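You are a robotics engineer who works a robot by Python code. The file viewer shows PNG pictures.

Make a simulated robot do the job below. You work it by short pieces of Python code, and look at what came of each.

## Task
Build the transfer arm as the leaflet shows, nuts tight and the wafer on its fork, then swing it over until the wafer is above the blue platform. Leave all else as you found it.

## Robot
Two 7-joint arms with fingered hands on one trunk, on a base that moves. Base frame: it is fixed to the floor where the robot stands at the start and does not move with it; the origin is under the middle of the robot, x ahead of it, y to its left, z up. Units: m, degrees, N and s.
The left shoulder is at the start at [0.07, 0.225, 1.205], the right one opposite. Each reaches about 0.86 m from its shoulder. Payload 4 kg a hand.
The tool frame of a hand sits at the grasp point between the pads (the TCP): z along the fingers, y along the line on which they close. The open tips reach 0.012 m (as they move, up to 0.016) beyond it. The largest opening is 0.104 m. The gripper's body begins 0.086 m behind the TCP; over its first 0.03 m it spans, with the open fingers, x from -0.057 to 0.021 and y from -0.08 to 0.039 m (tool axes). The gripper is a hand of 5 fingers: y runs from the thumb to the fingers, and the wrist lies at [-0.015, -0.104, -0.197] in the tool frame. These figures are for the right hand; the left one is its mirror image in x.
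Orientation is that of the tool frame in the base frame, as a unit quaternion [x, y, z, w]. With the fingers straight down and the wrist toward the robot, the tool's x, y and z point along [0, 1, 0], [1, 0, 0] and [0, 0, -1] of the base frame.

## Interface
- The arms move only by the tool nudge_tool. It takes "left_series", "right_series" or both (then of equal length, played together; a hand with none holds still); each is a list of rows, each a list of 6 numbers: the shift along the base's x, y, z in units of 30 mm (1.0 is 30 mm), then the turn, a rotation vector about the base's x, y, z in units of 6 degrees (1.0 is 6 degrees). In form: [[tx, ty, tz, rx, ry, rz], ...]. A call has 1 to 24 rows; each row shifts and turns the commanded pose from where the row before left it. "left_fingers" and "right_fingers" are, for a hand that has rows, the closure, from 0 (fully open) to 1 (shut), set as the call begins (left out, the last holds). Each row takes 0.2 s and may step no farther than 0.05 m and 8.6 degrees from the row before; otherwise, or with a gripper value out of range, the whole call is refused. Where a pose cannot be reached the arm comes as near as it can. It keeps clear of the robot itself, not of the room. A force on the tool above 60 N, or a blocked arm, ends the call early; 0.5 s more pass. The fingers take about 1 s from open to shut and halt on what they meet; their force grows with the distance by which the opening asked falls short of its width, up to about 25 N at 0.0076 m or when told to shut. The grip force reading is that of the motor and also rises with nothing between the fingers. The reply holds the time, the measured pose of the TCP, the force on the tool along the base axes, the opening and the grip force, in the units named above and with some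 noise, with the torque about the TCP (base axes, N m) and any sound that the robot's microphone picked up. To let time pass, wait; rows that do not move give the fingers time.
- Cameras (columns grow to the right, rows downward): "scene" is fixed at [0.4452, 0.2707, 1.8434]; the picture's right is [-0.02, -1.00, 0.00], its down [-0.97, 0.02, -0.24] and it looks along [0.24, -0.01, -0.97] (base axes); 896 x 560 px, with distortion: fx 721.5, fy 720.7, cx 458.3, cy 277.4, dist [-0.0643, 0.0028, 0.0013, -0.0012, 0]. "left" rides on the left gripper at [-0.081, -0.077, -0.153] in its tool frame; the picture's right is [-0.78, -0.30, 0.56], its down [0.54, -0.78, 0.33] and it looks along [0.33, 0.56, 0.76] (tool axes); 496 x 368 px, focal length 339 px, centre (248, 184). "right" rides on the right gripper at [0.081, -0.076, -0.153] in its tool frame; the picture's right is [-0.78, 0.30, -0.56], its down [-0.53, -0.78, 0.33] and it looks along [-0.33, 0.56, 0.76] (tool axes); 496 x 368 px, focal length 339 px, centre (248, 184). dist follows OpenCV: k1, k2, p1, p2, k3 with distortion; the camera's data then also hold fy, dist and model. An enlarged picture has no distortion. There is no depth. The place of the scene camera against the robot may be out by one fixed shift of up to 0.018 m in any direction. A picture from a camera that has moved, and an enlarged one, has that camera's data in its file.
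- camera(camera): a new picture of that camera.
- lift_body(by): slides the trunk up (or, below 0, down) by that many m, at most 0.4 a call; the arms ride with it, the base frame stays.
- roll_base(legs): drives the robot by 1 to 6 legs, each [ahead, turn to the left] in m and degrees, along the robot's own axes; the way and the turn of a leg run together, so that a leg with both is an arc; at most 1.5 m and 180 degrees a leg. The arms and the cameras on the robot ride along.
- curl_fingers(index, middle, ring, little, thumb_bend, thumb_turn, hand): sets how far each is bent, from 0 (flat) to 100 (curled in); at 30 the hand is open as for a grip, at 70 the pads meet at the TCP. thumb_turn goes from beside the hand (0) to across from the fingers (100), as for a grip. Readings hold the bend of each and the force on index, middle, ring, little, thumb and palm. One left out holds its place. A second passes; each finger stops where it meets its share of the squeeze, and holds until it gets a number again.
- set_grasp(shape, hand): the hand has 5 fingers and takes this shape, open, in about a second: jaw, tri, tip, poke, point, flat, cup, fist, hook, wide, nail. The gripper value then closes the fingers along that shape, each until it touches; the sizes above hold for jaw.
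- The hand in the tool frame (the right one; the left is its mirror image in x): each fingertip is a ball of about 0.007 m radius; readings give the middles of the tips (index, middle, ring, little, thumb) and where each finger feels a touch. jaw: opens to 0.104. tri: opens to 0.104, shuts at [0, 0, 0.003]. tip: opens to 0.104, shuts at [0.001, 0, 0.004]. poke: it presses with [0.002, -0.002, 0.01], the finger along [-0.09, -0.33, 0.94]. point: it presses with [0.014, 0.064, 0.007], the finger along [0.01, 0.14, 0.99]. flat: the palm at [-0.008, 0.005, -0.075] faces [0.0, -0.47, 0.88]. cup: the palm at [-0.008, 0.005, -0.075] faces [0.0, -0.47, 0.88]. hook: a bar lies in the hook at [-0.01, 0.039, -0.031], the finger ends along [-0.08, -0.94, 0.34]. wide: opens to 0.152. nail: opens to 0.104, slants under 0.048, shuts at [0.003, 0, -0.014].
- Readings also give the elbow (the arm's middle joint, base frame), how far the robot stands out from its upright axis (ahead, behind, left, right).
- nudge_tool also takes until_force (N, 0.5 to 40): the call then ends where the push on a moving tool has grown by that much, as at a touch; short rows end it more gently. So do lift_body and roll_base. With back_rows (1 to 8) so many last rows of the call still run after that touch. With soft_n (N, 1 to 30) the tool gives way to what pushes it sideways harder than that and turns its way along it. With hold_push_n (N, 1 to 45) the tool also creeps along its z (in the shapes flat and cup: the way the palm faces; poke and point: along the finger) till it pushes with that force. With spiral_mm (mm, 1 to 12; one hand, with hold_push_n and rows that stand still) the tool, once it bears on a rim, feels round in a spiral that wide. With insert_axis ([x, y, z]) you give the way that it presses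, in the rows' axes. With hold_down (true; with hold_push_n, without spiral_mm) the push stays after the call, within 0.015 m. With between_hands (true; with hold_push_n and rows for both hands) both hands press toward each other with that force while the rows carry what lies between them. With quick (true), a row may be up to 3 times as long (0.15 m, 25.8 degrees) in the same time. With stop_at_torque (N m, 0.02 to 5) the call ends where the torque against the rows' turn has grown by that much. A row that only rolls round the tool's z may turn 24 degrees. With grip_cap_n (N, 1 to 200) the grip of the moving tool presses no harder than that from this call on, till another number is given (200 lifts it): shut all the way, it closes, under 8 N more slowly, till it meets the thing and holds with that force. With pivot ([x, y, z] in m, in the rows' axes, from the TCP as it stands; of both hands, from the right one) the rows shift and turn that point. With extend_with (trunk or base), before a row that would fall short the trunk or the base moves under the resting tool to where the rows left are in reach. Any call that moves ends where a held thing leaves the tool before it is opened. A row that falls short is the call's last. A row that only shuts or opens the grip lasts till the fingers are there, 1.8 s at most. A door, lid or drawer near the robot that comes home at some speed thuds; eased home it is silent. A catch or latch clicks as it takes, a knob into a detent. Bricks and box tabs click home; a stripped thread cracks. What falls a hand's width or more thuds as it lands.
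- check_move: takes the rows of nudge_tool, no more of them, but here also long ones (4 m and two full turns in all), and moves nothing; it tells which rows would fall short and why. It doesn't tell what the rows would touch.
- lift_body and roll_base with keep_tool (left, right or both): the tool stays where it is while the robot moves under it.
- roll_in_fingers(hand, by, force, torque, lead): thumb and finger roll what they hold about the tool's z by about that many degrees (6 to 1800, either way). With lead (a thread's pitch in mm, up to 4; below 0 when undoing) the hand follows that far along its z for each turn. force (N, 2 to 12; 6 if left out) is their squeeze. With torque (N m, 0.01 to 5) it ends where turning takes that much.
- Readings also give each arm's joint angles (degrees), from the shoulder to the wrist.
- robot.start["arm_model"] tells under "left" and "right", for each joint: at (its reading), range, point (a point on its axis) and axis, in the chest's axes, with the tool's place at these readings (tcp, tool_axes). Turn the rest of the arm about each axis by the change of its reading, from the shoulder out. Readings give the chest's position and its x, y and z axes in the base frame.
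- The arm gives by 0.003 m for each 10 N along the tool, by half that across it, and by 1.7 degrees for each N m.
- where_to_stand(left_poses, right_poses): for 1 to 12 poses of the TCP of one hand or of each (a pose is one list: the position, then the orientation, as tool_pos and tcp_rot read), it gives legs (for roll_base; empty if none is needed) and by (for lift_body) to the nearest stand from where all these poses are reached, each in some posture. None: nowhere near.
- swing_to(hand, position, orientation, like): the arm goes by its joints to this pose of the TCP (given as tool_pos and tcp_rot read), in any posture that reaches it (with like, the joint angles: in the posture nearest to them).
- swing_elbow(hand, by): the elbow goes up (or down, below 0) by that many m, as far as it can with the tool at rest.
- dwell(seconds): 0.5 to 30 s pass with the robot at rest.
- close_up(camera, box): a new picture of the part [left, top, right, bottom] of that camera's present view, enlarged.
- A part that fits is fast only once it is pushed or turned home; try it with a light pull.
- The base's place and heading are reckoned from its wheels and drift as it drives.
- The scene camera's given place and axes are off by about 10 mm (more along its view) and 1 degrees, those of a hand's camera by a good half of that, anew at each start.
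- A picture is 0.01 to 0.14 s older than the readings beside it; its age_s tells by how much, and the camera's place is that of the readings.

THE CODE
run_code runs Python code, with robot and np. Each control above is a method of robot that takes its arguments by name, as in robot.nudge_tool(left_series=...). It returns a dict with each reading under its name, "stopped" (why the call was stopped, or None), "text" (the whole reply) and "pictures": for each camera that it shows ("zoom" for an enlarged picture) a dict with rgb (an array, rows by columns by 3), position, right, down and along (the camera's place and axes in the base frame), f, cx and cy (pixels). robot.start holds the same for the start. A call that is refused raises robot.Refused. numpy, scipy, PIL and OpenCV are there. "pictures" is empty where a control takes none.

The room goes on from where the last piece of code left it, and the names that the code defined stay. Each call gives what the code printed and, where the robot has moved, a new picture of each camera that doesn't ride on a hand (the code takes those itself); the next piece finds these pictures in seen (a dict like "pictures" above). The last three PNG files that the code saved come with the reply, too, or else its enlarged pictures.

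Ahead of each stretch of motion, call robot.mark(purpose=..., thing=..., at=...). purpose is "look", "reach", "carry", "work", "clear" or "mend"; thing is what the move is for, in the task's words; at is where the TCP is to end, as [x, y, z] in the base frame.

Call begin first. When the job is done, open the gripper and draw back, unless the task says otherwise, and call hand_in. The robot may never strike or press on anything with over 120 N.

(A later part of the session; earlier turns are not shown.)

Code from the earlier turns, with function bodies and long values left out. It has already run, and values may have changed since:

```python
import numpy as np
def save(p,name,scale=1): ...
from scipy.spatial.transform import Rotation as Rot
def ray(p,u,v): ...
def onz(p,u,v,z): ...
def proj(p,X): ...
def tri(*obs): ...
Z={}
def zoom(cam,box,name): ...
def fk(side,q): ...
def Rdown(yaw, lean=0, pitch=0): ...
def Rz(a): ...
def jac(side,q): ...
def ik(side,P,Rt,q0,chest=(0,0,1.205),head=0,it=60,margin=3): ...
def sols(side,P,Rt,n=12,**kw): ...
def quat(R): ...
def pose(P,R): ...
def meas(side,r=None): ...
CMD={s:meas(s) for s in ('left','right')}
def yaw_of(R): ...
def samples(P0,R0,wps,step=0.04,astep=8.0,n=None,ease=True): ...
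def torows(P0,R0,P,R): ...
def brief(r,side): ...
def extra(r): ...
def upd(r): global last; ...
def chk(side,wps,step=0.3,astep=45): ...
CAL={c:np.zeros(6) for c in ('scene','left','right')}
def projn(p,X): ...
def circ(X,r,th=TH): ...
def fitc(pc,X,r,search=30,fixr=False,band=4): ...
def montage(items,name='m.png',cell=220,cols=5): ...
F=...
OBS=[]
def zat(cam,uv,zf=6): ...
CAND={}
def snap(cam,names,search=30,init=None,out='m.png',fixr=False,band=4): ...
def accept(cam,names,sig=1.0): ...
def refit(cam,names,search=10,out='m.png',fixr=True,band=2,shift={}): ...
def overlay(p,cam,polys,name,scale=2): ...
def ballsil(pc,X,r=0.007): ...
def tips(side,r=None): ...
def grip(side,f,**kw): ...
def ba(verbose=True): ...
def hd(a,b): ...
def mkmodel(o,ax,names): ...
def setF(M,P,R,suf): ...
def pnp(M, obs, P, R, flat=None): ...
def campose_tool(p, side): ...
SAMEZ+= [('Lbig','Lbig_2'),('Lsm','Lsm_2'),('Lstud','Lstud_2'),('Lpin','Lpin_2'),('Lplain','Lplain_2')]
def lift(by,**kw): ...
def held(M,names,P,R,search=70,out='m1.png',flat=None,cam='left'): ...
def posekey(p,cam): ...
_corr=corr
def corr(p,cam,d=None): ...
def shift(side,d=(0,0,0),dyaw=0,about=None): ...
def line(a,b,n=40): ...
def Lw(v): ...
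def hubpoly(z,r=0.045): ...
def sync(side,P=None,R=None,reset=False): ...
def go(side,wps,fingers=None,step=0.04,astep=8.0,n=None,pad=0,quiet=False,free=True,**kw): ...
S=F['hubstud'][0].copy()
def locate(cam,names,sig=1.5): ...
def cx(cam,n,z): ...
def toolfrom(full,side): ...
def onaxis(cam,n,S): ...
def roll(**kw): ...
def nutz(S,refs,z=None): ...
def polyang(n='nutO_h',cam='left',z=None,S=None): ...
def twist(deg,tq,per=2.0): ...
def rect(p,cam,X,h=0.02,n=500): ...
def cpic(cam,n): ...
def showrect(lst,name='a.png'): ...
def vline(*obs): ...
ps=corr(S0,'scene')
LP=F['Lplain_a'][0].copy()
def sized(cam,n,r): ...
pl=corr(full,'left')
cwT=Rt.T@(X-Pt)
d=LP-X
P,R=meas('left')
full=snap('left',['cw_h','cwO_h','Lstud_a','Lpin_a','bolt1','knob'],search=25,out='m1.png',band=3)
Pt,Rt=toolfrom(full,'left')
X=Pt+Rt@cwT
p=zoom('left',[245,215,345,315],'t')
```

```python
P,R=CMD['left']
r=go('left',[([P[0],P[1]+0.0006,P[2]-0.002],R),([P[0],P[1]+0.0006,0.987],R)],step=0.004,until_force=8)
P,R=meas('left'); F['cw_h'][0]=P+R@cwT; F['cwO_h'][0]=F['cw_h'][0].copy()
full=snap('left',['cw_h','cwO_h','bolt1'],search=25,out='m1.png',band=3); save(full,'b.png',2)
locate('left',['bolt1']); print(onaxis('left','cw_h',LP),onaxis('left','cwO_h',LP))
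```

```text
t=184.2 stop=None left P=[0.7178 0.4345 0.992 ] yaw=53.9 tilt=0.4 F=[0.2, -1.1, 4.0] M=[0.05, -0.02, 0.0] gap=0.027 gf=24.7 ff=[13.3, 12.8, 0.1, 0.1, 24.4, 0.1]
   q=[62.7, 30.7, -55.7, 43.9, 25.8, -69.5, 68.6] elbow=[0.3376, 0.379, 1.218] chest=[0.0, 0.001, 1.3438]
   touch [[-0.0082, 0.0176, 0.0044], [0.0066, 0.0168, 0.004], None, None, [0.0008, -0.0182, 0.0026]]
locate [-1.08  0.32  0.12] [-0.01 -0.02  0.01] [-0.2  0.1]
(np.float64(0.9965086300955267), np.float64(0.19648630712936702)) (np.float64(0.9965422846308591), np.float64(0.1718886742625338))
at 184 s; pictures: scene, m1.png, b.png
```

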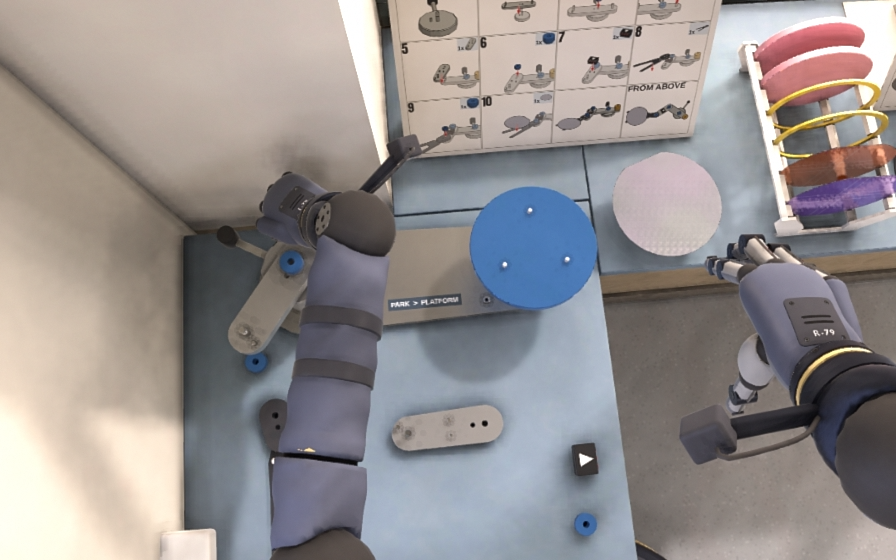

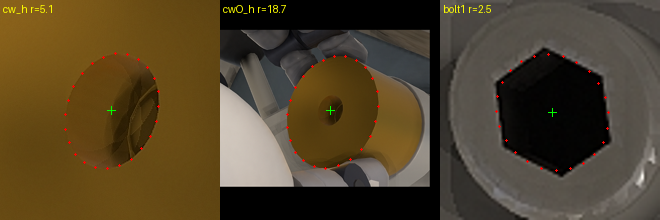

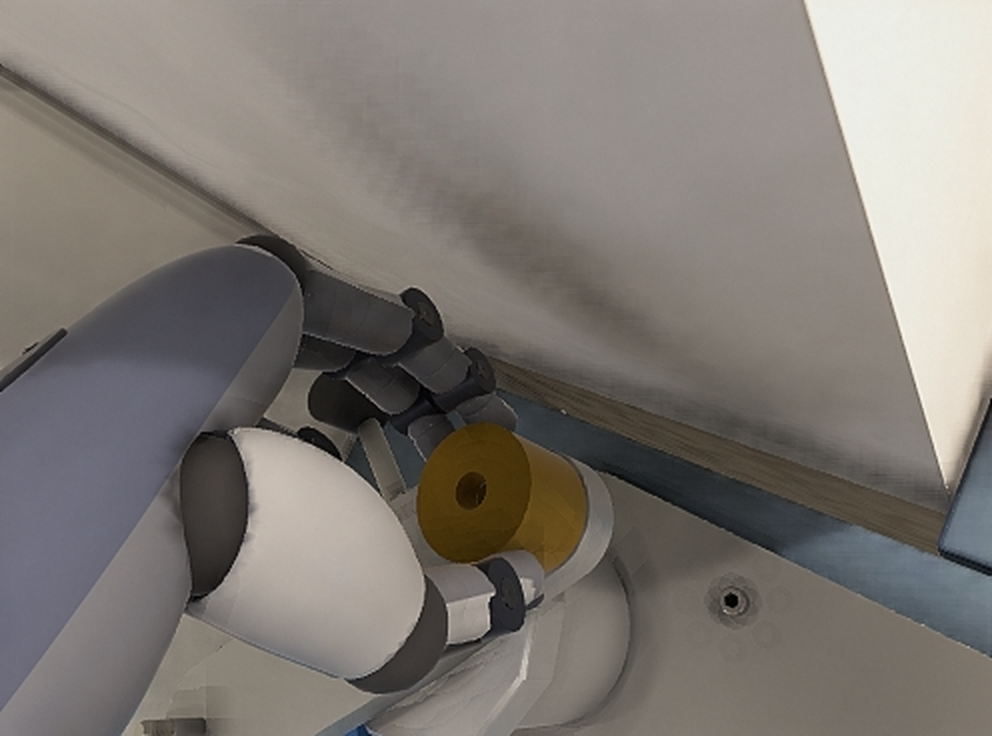

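```python
robot.mark(purpose='clear',thing='counterweight',at=[0.70,0.41,1.03])
r=grip('left',0.53); sync('left',reset=True)
MS=mkmodel('Sbig','Sstud',['Sbig','Ssm','Sstud','Spin']); aS=hd('Sbig','Sstud')[1]; aT=hd('Lstud_a','Lpin_a')[1]%360; print(aS,aT,MS)
GS=F['Sbig'][0]+Rz(aS)@np.array([0.043,0,0]); GT=F['Lstud_a'][0]+Rz(aT)@np.array([0.043,0,0]); print(GS,GT)
t=chk('left',[([0.71,0.425,1.03],Rdown(54)),([GS[0],GS[1],0.94],Rdown(aS-90)),([GS[0],GS[1],0.871],Rdown(aS-90)),([0.48,0.33,0.98],Rdown(50)),([GT[0],GT[1],1.015],Rdown(aT-90)),([GT[0],GT[1],0.98],Rdown(aT-90))])
P,R=CMD['left']
r=go('left',[([P[0]-0.002,P[1]-0.002,1.025],R)],step=0.017,quiet=True)
robot.mark(purpose='reach',thing='short link',at=[GS[0],GS[1],0.871])
r=go('left',[([0.60,0.36,1.03],Rdown(32)),([GS[0],GS[1],0.94],Rdown(aS-90))],step=0.042)
r=upd(robot.set_grasp(shape='jaw',hand='left')); brief(r,'left'); sync('left')
full=snap('left',['Sbig','Ssm','bolt4'],search=25,out='m1.png',band=3); save(full,'b.png',2)
```

```text
t=186.9 stop=None left P=[0.7181 0.4346 0.992 ] yaw=53.9 tilt=0.4 F=[0.7, -0.2, -0.4] M=[0.02, 0.02, 0.02] gap=0.0491 gf=0.1 ff=[0.0, 0.0, 0.0, 0.1, 0.1, 0.1]
   q=[62.7, 30.8, -55.6, 44.1, 25.7, -69.7, 68.6] elbow=[0.3365, 0.3785, 1.2184] chest=[0.001, 0.0017, 1.3442]
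   tips [[-0.0098, 0.0313, 0.004], [0.0096, 0.0317, 0.0034], [0.025, -0.0076, -0.0546], [0.0351, -0.0095, -0.0629], [-0.0009, -0.0337, 0.0027]]
96.1 217.9 {'Sbig': array([0., 0., 0.]), 'Ssm': array([ 0.016, -0.   , -0.   ]), 'Sstud': array([ 0.0999, -0.    ,  0.0222]), 'Spin': array([ 0.1129, -0.0092,  0.0092])}
[0.4723 0.2743 0.8698] [0.5519 0.4924 0.9909]
8 rows: every row is in reach
left fingertips at the last pose, as now bent (base frame): [[0.539, 0.522, 0.971], [0.524, 0.512, 0.971], [0.535, 0.472, 1.03], [0.528, 0.463, 1.037], [0.571, 0.466, 0.972]]
t=190.3 stop=None left P=[0.473  0.2741 0.937 ] yaw=6.3 tilt=0.5 F=[-0.2, -0.4, -0.2] M=[0.02, 0.02, -0.01] gap=0.0491 gf=0.0 ff=[0.1, 0.1, 0.1, 0.1, 0.1, 0.0]
   q=[31.9, 61.1, -61.9, 117.3, 21.2, -63.8, 69.7] elbow=[0.1691, 0.5048, 1.2007] chest=[0.0005, 0.0008, 1.3433]
t=191.2 stop=None left P=[0.4733 0.2742 0.9373] yaw=6.2 tilt=0.5 F=[1.0, 0.1, 0.0] M=[-0.02, 0.01, -0.02] gap=0.0956 gf=0.1 ff=[0.1, 0.0, 0.1, 0.1, 0.0, 0.0]
   q=[31.9, 61.1, -61.9, 117.3, 21.3, -63.8, 69.7] elbow=[0.1722, 0.5039, 1.201] chest=[0.0004, 0.0008, 1.3433]
at 191 s; pictures: scene, m1.png, b.png
```

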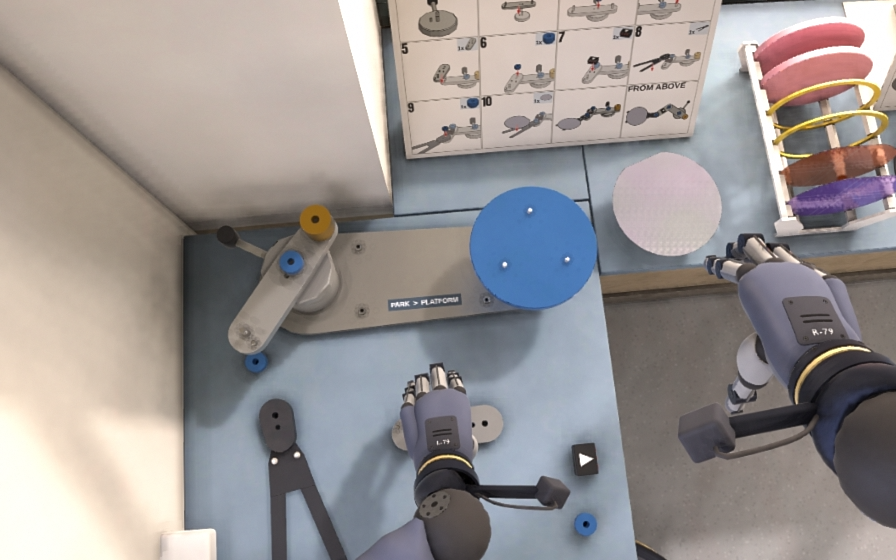

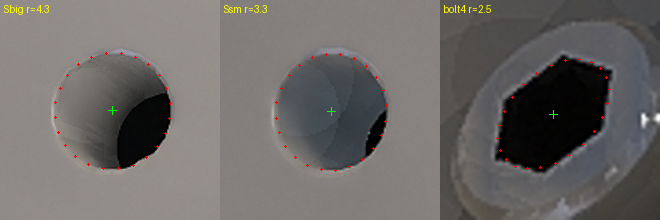

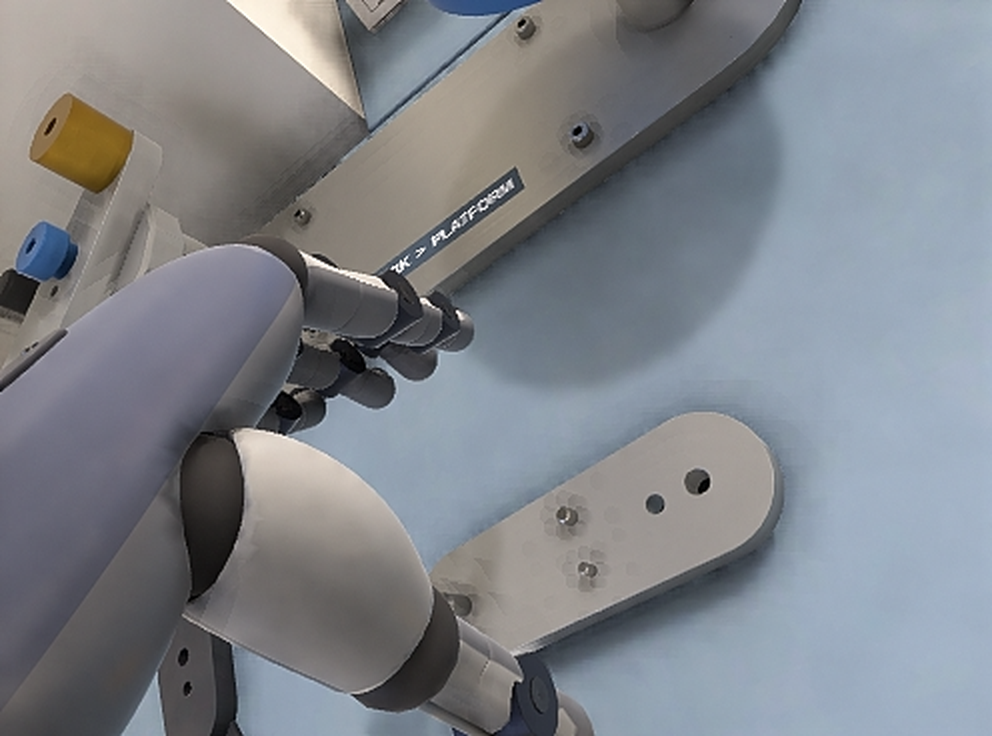

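```python
accept('left',['Sbig','Ssm','bolt4'],1.5); locate('left',['Sbig','Ssm','bolt4'])
ps=corr(Z['Sshort'],'scene'); pl=corr(full,'left')
F['Sp1']=[tri((ps,440,238),(pl,566/2-.5,515/2-.5))[0],0.002]; F['Sp2']=[tri((ps,452,331),(pl,585/2-.5,569/2-.5))[0],0.0013]; print(F['Sp1'],F['Sp2'])
snap('left',['Sp1','Sp2'],search=8,out='m1.png',band=3)
items=[]
for n in ('Sp1','Sp2'):
    X,rr=fitc(ps,F[n][0],F[n][1],3,False,2); CAND[('scene',n)]=dict(cam='scene',name=n,p={k:v for k,v in Z['Sshort'].items() if k!='rgb'},uv=projn(ps,X)[0],r=rr,X=X,rgb=Z['Sshort']['rgb']); items.append((n,ps,X,rr))
montage(items,'m2.png')
Rg=Rdown(aS-90)
r=go('left',[([GS[0],GS[1],0.886],Rg)],fingers=0.38,step=0.015)
r=go('left',[([GS[0],GS[1],0.8705],Rg)],step=0.005,until_force=3)
r=grip('left',1.0); print(r.get('left_touch'))
```

```text
locate [-0.23  0.29 -0.29] [-0.   -0.01  0.  ] [ 0.   0.3 -0.  -0.1 -0.1 -0.2]
[array([0.4821, 0.2782, 0.8747]), 0.002] [array([0.4621, 0.2761, 0.8757]), 0.0013]
t=192.8 stop=None left P=[0.4719 0.2731 0.8837] yaw=6.2 tilt=0.4 F=[-0.4, 0.4, -0.1] M=[-0.02, -0.01, 0.04] gap=0.0648 gf=0.1 ff=[0.1, 0.0, 0.0, 0.0, 0.0, 0.0]
   q=[27.3, 57.6, -63.2, 110.4, 14.4, -58.0, 71.8] elbow=[0.1664, 0.4921, 1.1791] chest=[0.0004, 0.0008, 1.3432]
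t=193.9 stop=None left P=[0.4712 0.2747 0.8705] yaw=6.2 tilt=0.4 F=[-0.5, 0.3, 0.6] M=[-0.02, 0.02, 0.0] gap=0.0649 gf=0.1 ff=[0.1, 0.0, 0.1, 0.1, 0.0, 0.1]
   q=[26.3, 56.6, -63.4, 108.4, 12.9, -56.4, 72.2] elbow=[0.1663, 0.4922, 1.1686] chest=[0.0004, 0.0008, 1.3433]
t=195.6 stop=None left P=[0.4713 0.2748 0.8707] yaw=6.2 tilt=0.4 F=[0.0, -0.5, 0.7] M=[0.02, 0.01, 0.02] gap=0.0361 gf=25.2 ff=[13.0, 7.2, 3.2, 0.0, 22.9, 0.0]
   q=[26.3, 56.7, -63.4, 108.4, 12.9, -56.5, 72.2] elbow=[0.1663, 0.4922, 1.1686] chest=[0.0005, 0.0008, 1.3433]
   tips [[-0.0058, 0.0261, 0.0041], [0.0115, 0.027, 0.0043], [0.0277, 0.0258, 0.0003], [0.0438, 0.0213, -0.0117], [-0.0009, -0.0277, 0.0031]]
[[-0.0059, 0.0227, 0.0035], [0.0112, 0.0218, 0.0039], [0.0279, 0.0213, 0.0009], None, [-0.0015, -0.024, 0.003]]
at 196 s; pictures: scene, m1.png, m2.png
```

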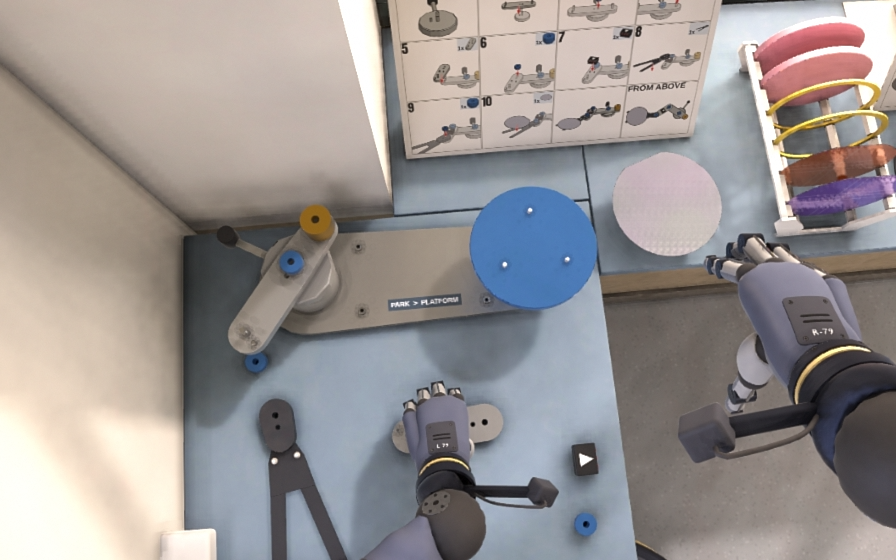

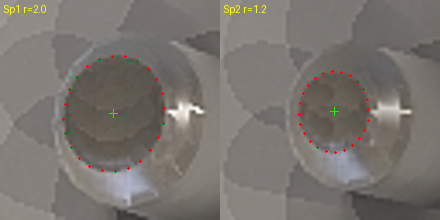

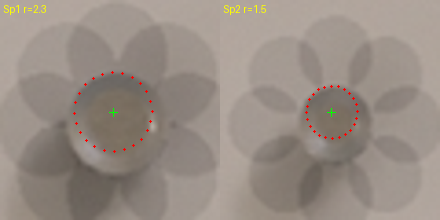

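```python
F['Sp2'][1]=0.0012
refit('scene',['Sp1','Sp2'],out='m2.png',shift={'Sp1':(3,3),'Sp2':(2,5)})
accept('left',['Sp1','Sp2'],1.5); accept('scene',['Sp1','Sp2'],1.5); SAMEZ.append(('Sp1','Sp2')); ba(['Sp1','Sp2','Sbig','Sstud'])
MS=mkmodel('Sbig','Sstud',['Sbig','Ssm','Sstud','Spin','Sp1','Sp2']); print(MS)
P,R=CMD['left']; holeT=R.T@(F['Sbig'][0]-P); RlT=R.T@Rz(aS)
robot.mark(purpose='carry',thing='short link',at=[GT[0],GT[1],0.98])
r=go('left',[([0.473,0.278,0.92],Rdown(9)),([0.50,0.345,1.0],Rdown(65)),([0.572,0.44,1.018],Rdown(aT-90))],step=0.035,pad=2)
P,R=meas('left'); setF(MS,P+R@holeT,R@RlT,'_h')
full=snap('left',['Sbig_h','Ssm_h','Sp1_h','Sp2_h','Sstud_h','Spin_h','Lstud_a','Lpin_a','nut1','nutA'],search=45,out='m1.png',band=3); save(full,'b.png',2)
```

```text
rms px 0.53 cost 25.0 n 118 worst [('scene', 'Sp1', 116, 2.2), ('left', 'knob', 95, 2.2), ('scene', 'knob', 2, 1.3), ('left', 'Lsm', 64, 1.3)]
scene [ 1.4 12.6 14.5] [ 0.    0.13 -0.12] +- [2.  2.1 2.1] [0.12 0.12 0.11]
left [ 4.6 -0.4  0.5] [ 0.18 -0.4  -0.67] +- [0.9 0.7 1.2] [0.08 0.08 0.09]
right [-7.6 -5.6  9. ] [-0.02  0.33  0.14] +- [1.6 1.6 1.5] [0.2  0.18 0.14]
Sbig      [0.4769 0.2314 0.8698] [0.4 0.5 1.4]
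Sp1       [0.4825 0.2787 0.8758] [0.4 0.5 1.5]
Sp2       [0.4625 0.2767 0.8758] [0.4 0.5 1.5]
Sstud     [0.4662 0.3308 0.892 ] [0.3 0.4 1.4]
{'Sbig': array([0., 0., 0.]), 'Ssm': array([ 0.016, -0.   , -0.   ]), 'Sstud': array([0.0999, 0.    , 0.0222]), 'Spin': array([ 0.113 , -0.0093,  0.0091]), 'Sp1': array([ 0.0464, -0.0106,  0.006 ]), 'Sp2': array([0.0465, 0.0095, 0.006 ])}
t=199.8 stop=None left P=[0.5713 0.4398 1.0209] yaw=127.6 tilt=0.2 F=[0.1, -0.2, -2.2] M=[0.01, -0.03, 0.0] gap=0.0353 gf=24.8 ff=[12.8, 7.9, 4.1, 0.0, 24.6, 0.0]
   q=[67.6, 38.6, -69.5, 57.4, 49.0, -115.2, 139.5] elbow=[0.3216, 0.416, 1.2461] chest=[0.0015, 0.0002, 1.3414]
   touch [[-0.0064, 0.0231, 0.0039], [0.0118, 0.0222, 0.0041], [0.0273, 0.0213, -0.0005], None, [0.0001, -0.0242, 0.0038]]
at 200 s; pictures: scene, m2.png, m1.png, b.png
```

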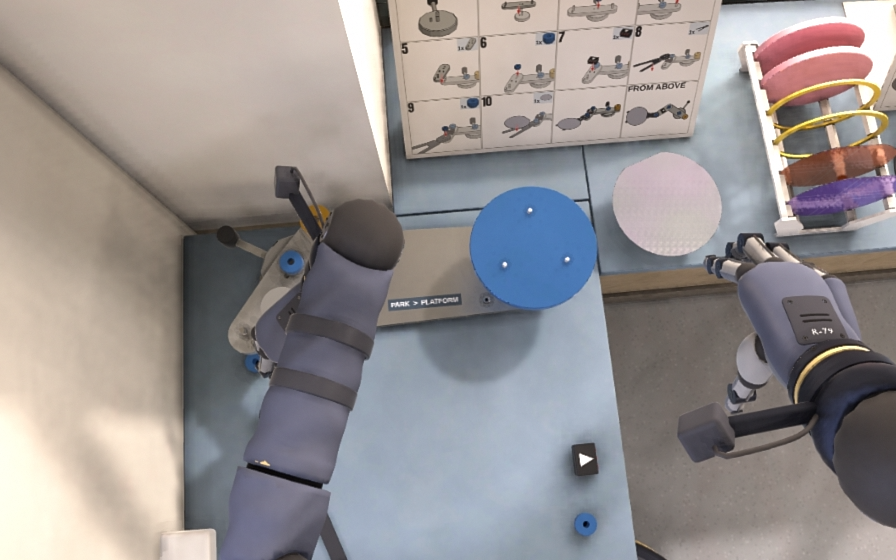

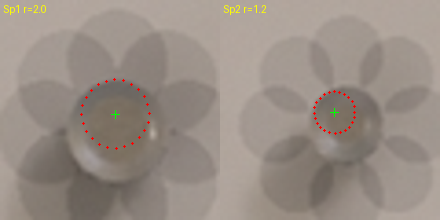

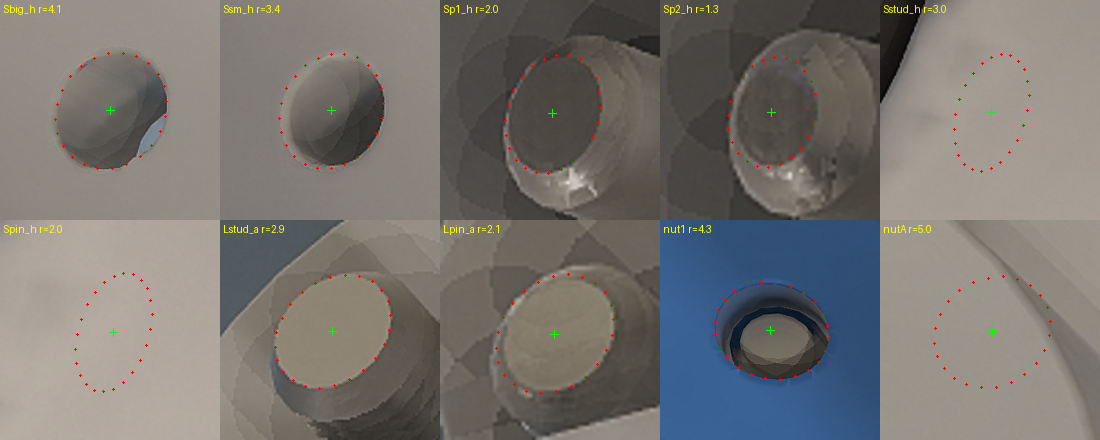

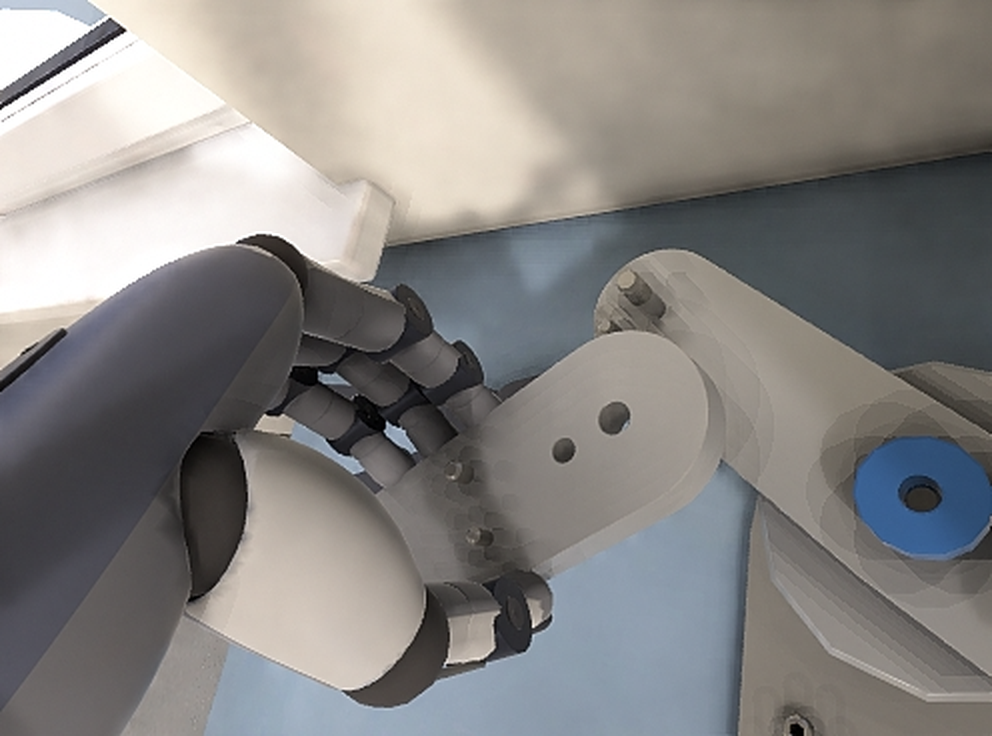

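```python
OBS[:]=[o for o in OBS if o['name'] not in('Sp1','Sp2')]
MS['Sp1']=np.array([0.046,-0.010,0.006]); MS['Sp2']=np.array([0.046,0.010,0.006])
snap('left',['Lstud_a','Lpin_a','nut1','bolt2'],search=30,out='m1.png',band=3)
locate('left',['Lstud_a','Lpin_a','nut1'])
Ps,Rs=pnp(MS,[(n,'left',n+'_h') for n in ['Sbig','Ssm','Sp1','Sp2']],F['Sbig_h'][0],R@RlT)
Pt,Rt=toolfrom(full,'left'); print(Pt,CMD['left'][0],Rt.T@(Ps-Pt),holeT)
print(cx('left','Lstud_a',0.9909),cx('left','Lpin_a',0.9758),F['Lstud_a'][0],F['Lpin_a'][0])
p=zoom('left',[200,150,380,310],'t')
def arc(r,z,a0,a1,c=(0,0)): 
    t=np.radians(np.linspace(a0,a1,30)); return np.c_[c[0]+r*np.cos(t),c[1]+r*np.sin(t),z+0*t]
W=lambda V: Ps+V@Rs.T
overlay(p,'left',[W(np.vstack([arc(0.0235,0,90,270),line([0,0.0235,0],[0.1,0.0215,0]),line([0,-0.0235,0],[0.1,-0.0215,0])])),W(np.vstack([arc(0.024,-0.013,90,200),line([0,0.024,-0.013],[0.1,0.022,-0.013])]))],'a.png',2)
```

```text
locate [ 0.31 -0.64 -0.46] [0.04 0.02 0.02] [-0.1 -1.5  0.9 -0.2 -0.3  0.8]
pnp P [0.6065 0.4667 1.0172] ypr [-140.6    -1.72    0.72] res [-0.   0.2  0.1 -0.4  0.   0.1 -0.1  0.1] sd [0.44 0.19 0.81] [0.83 0.64 0.44]
[0.5722 0.4401 1.0177] [0.5717 0.4399 1.0187] [-0.0434  0.0001  0.0004] [-0.0432  0.0001  0.0003]
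[0.5859 0.5186 0.9909] [0.573  0.509  0.9758] [0.5858 0.5189 0.9909] [0.5731 0.509  0.9758]
at 200 s; pictures: m1.png, t.png, a.png
```

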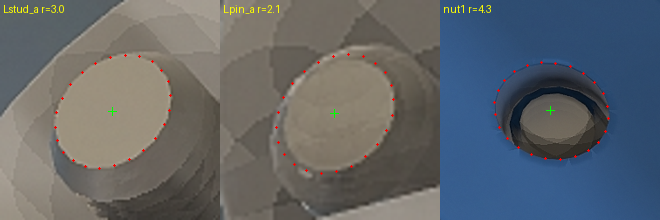

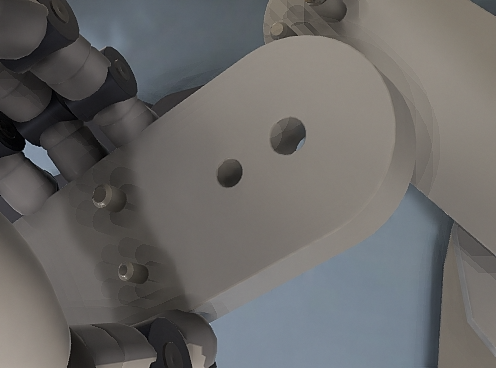

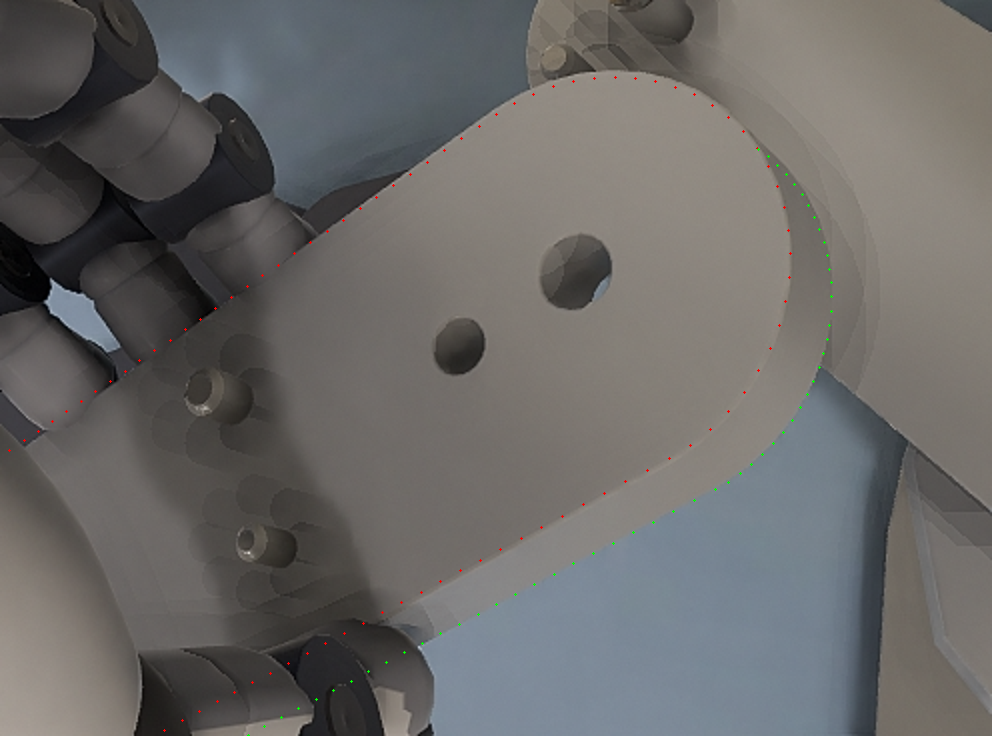

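```python
Ps,Rs=pnp(MS,[(n,'left',n+'_h') for n in ['Sbig','Ssm','Sp1','Sp2']],Ps,Rs,flat=1.0)
def tomove(side,Po,Ro,Pg,Rg):
    # tool pose that takes the held thing from (Po,Ro) to (Pg,Rg)
    P,R=CMD[side]; D=Rg@Ro.T; return Pg+D@(P-Po),D@R
LS=np.array([0.5858,0.5188,0.9909]); aT=217.7
holeT=Rt.T@(Ps-Pt); RlT=Rt.T@Rs
w=tomove('left',Ps,Rs,np.array([LS[0],LS[1],1.008]),Rz(aT)); P,R=CMD['left']
r=go('left',[(P+0.7*(w[0]-P)+[0,0,0.003],w[1]),w],step=0.02,pad=2)
P,R=meas('left'); setF(MS,P+R@holeT,R@RlT,'_h'); F['cw1']=[np.array([LP[0],LP[1],0.9965]),0.0052]
full=snap('left',['Sbig_h','Ssm_h','Sp1_h','Sp2_h','nut1','knob'],search=25,out='m1.png',band=3); save(full,'b.png',2)
```

```text
pnp P [0.6068 0.4666 1.0178] ypr [-140.97   -1.03    0.38] res [-0.2  0.2 -0.1 -0.4  0.4 -0.5 -0.   0.7] sd [0.38 0.16 0.68] [0.63 0.54 0.34]
t=201.1 stop=None left P=[0.5505 0.4934 1.007 ] yaw=126.7 tilt=1.2 F=[0.1, 0.6, -1.9] M=[0.01, -0.02, 0.0] gap=0.0353 gf=25.4 ff=[12.9, 7.7, 4.0, 0.0, 24.4, 0.0]
   q=[64.5, 45.7, -68.7, 61.3, 47.8, -111.3, 136.8] elbow=[0.2931, 0.4476, 1.2459] chest=[0.0017, 0.0002, 1.3414]
   touch [[-0.0055, 0.0234, 0.0039], [0.0113, 0.0218, 0.0036], [0.0272, 0.0215, 0.0004], None, [-0.0003, -0.0247, 0.0031]]
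at 201 s; pictures: scene, m1.png, b.png
```

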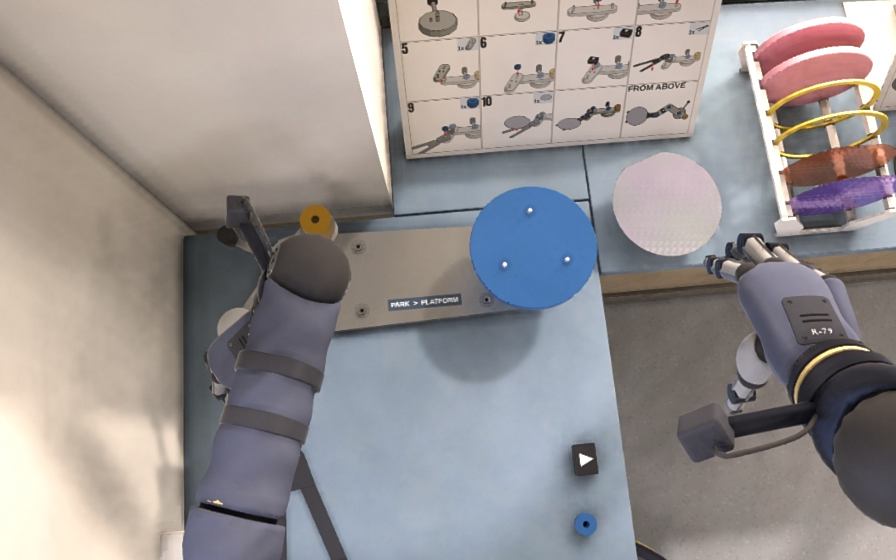

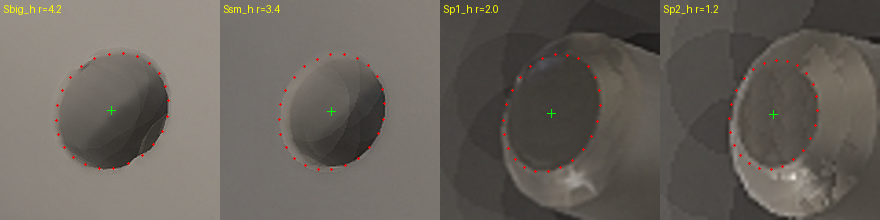

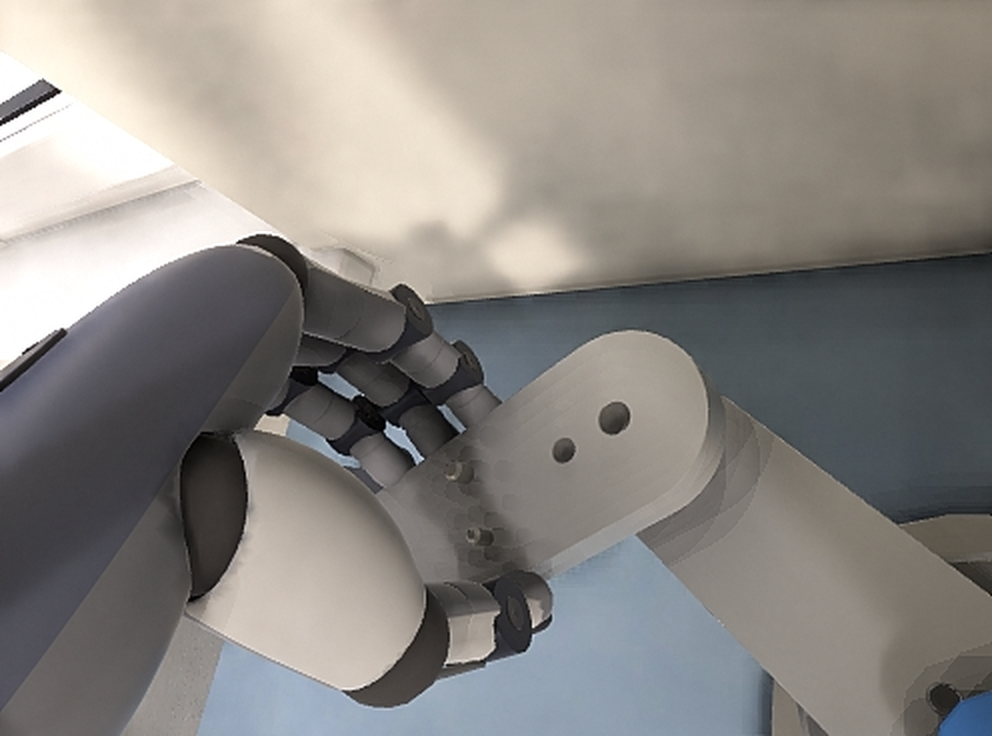

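```python
aL=hd('Lplain_a','Lstud_a')[1]; F['Lsm_a']=[np.array([S[0],S[1],0.9665])+Rz(aL)@np.array([0.016,0,0]),0.0034]
snap('left',['Lsm_a'],search=20,out='m1.png',band=3); locate('left',['Lsm_a'])
Pt,Rt=toolfrom(full,'left'); Ph=Pt+Rt@holeT; print(Ph,Rot.from_matrix(Rt@RlT).as_euler('ZYX',degrees=True),CMD['left'][0]+CMD['left'][1]@holeT)
Ps,Rs=pnp(MS,[(n,'left',n+'_h') for n in ['Sbig','Ssm','Sp1','Sp2']],Ph,Rt@RlT,flat=1.0)
```

```text
locate [-0.06 -0.31  0.18] [ 0. -0. -0.] [-0. -0.]
[0.585  0.5185 1.0065] [-141.895     0.1764    0.2694] [0.5851 0.5188 1.009 ]
pnp P [0.5848 0.5186 1.0061] ypr [-141.66   -0.11    0.49] res [ 0.1  0.5 -0.2 -0.7  0.  -0.   0.1  0.3] sd [0.36 0.17 0.68] [0.63 0.53 0.34]
at 201 s; pictures: m1.png
```

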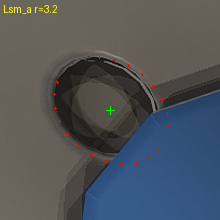

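```python
P,R=CMD['left']; R2=Rz(-0.4)@R; P2=P+[0.0006,0.0003,0]
r=go('left',[(P2+[0,0,-0.002],R2),([P2[0],P2[1],0.974],R2)],step=0.004,until_force=6)
P,R=meas('left'); setF(MS,P+R@holeT,R@RlT,'_h')
full=snap('left',['Ssm_h','Sp1_h','Sp2_h','Lstud_a'],search=25,out='m1.png',band=3); save(full,'b.png',2)
```

```text
t=203.7 stop=stopped in row 10 (left hand): the force on the tool changed by as much as was asked; the commanded pose now lies on the row's line, as far along as the tool got left P=[0.5501 0.4947 0.9813] yaw=126.3 tilt=1.3 F=[-0.2, 0.6, -1.3] M=[0.0, -0.03, -0.01] gap=0.0353 gf=24.8 ff=[12.3, 8.5, 3.5, 0.0, 24.0, 0.1]
   q=[62.8, 44.3, -70.0, 58.3, 47.7, -107.4, 136.9] elbow=[0.2928, 0.4403, 1.2342] chest=[-0.0012, -0.0004, 1.3441]
   touch [[-0.0059, 0.0217, 0.0041], [0.0109, 0.0223, 0.0043], [0.027, 0.0206, -0.0007], None, [0.0011, -0.0243, 0.0031]]
at 204 s; pictures: scene, m1.png, b.png
```

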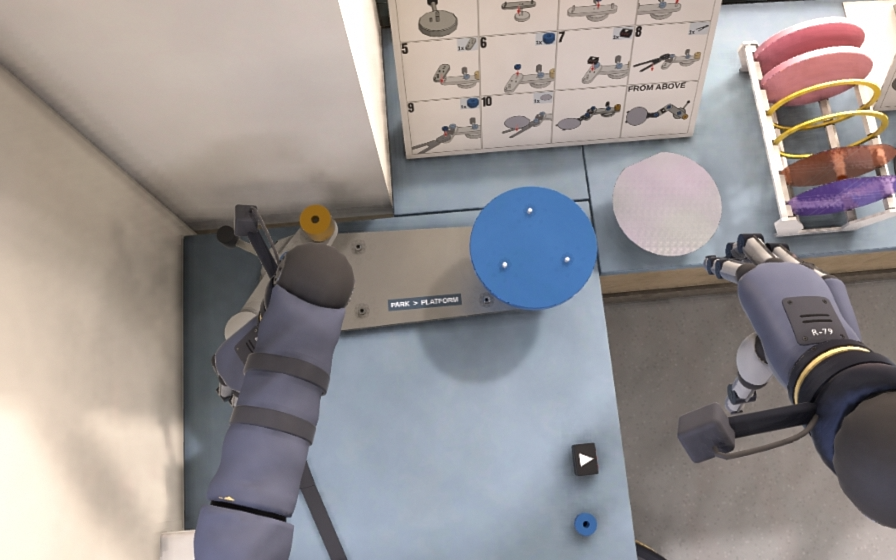

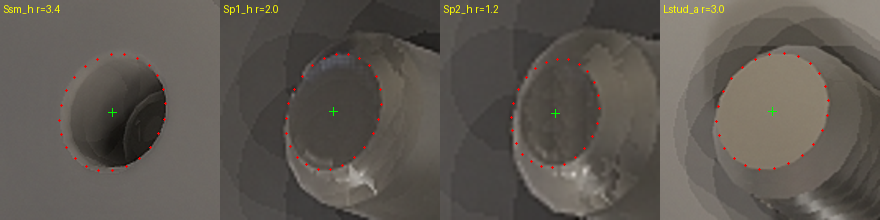

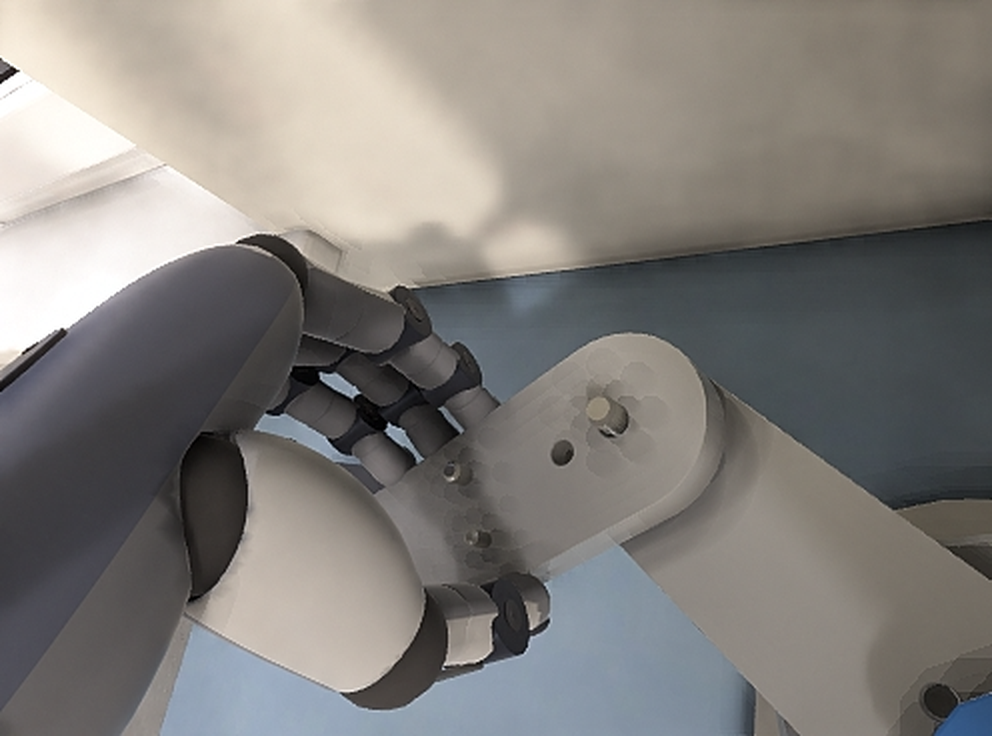

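```python
locate('left',['Lstud_a'])
Ps,Rs=pnp(MS,[(n,'left',n+'_h') for n in ['Ssm','Sp1','Sp2']],np.array([LS[0],LS[1],0.98]),Rz(aT),flat=1.0)
robot.mark(purpose='clear',thing='short link',at=[0.55,0.49,1.02])
r=grip('left',0.4); sync('left',reset=True)
setF(MS,Ps,Rs,'_h')
full=snap('left',['Ssm_h','Sp1_h','Sp2_h','Lstud_a'],search=35,out='m1.png',band=3); save(full,'b.png',2)
locate('left',['Lstud_a'])
Ps,Rs=pnp(MS,[(n,'left',n+'_h') for n in ['Ssm','Sp1','Sp2']],np.array([LS[0],LS[1],0.98]),Rz(aT),flat=3.0)
```

```text
locate [-0.16  0.    0.02] [ 0. -0.  0.] [-0. -0.]
pnp P [0.5857 0.5184 0.9815] ypr [-142.8     0.11    0.3 ] res [-0.   0.1 -0.1 -0.1  0.1  0. ] sd [0.45 0.18 0.79] [0.65 0.59 0.36]
t=204.8 stop=None left P=[0.5496 0.4934 0.9792] yaw=126.3 tilt=1.2 F=[0.1, 0.6, 0.3] M=[-0.02, -0.01, 0.01] gap=0.0618 gf=0.0 ff=[0.0, 0.1, 0.1, 0.0, 0.0, 0.0]
   q=[62.7, 44.2, -70.1, 58.2, 47.6, -107.3, 136.8] elbow=[0.2941, 0.4409, 1.2368] chest=[-0.0009, -0.0004, 1.3442]
   tips [[-0.006, 0.0378, 0.0041], [0.0113, 0.0375, 0.0037], [0.0267, 0.0392, 0.0013], [0.0428, 0.0405, -0.0123], [0.0014, -0.0404, 0.0026]]
locate [-0.23  0.28  0.02] [-0. -0.  0.] [-0.  0.]
pnp P [0.5851 0.5187 0.9805] ypr [-142.65    0.11    0.39] res [-0.  0. -0. -0.  0.  0.] sd [0.49 0.21 0.9 ] [0.81 0.7  0.43]
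at 205 s; pictures: scene, m1.png, b.png
```

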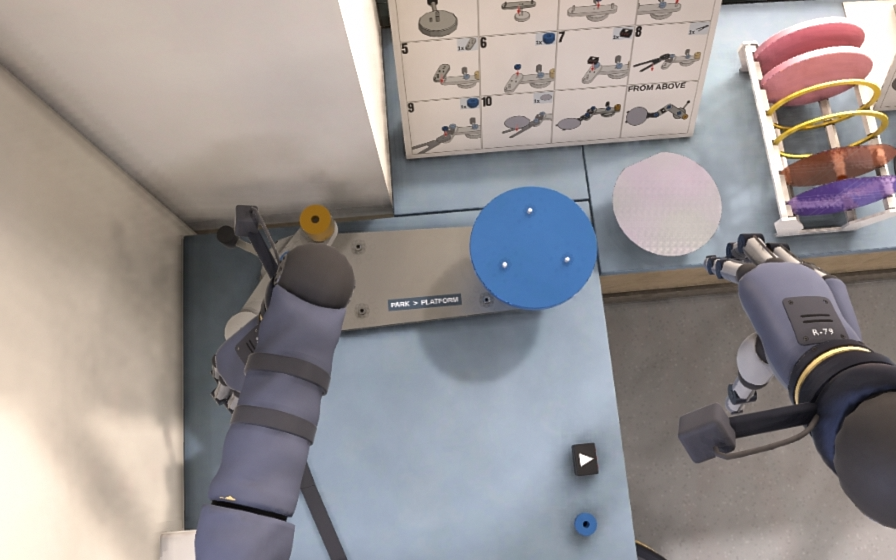

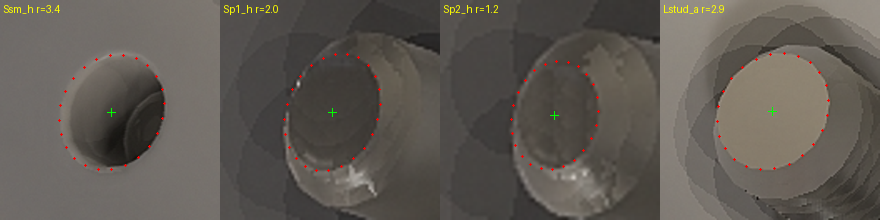

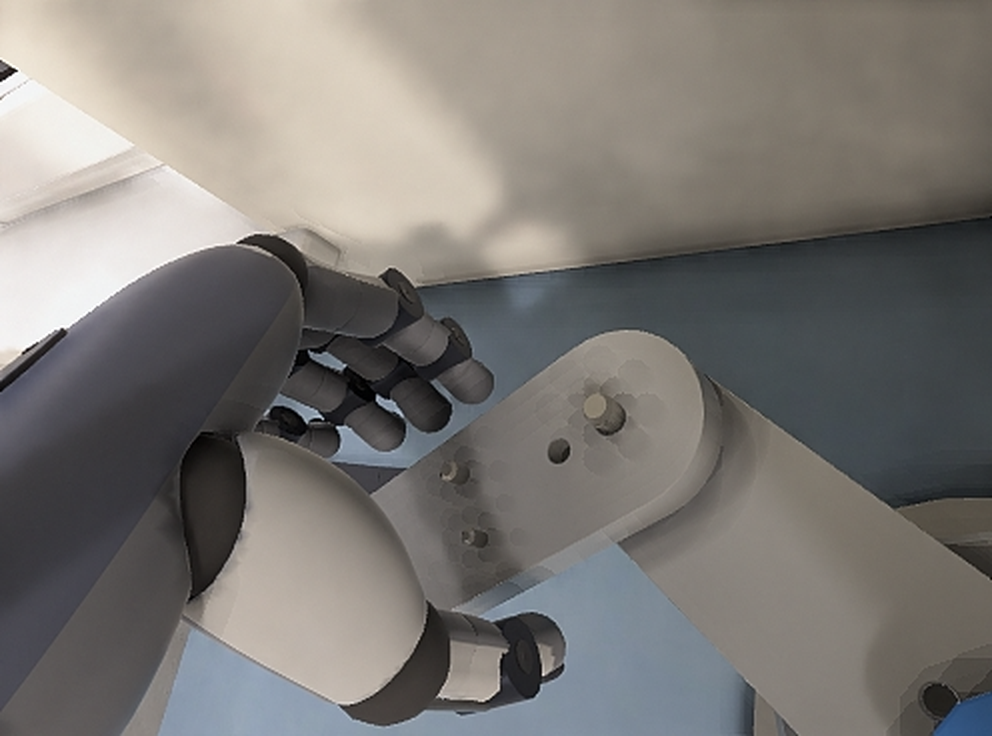

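```python
import itertools
def boxpts(pc,hx,hy,z0,z1):
    V=[pc['position']+a*hx*pc['right']+b*hy*pc['down']+z*pc['along'] for a,b,z in itertools.product((-1,1),(-1,1),(z0,z1))]
    E=[(0,1),(2,3),(4,5),(6,7),(0,2),(2,6),(6,4),(4,0),(1,3),(3,7),(7,5),(5,1)]
    return np.vstack([line(V[a],V[b],10) for a,b in E])
pr=robot.camera(camera='right')['pictures']['right']
p=zoom('scene',[650,385,800,479],'t'); overlay(p,'scene',[boxpts(pr,0.016,0.016,-0.024,0),pr['position'][None]],'a.png',1)
pl=robot.camera(camera='left')['pictures']['left']
p=zoom('scene',[180,185,330,279],'t'); overlay(p,'scene',[boxpts(pl,0.016,0.016,-0.024,0),pl['position'][None]],'b.png',1)
zoom('scene',[555,425,630,545],'Ssens')
```

```text
at 205 s; pictures: t.png, b.png, Ssens.png
```

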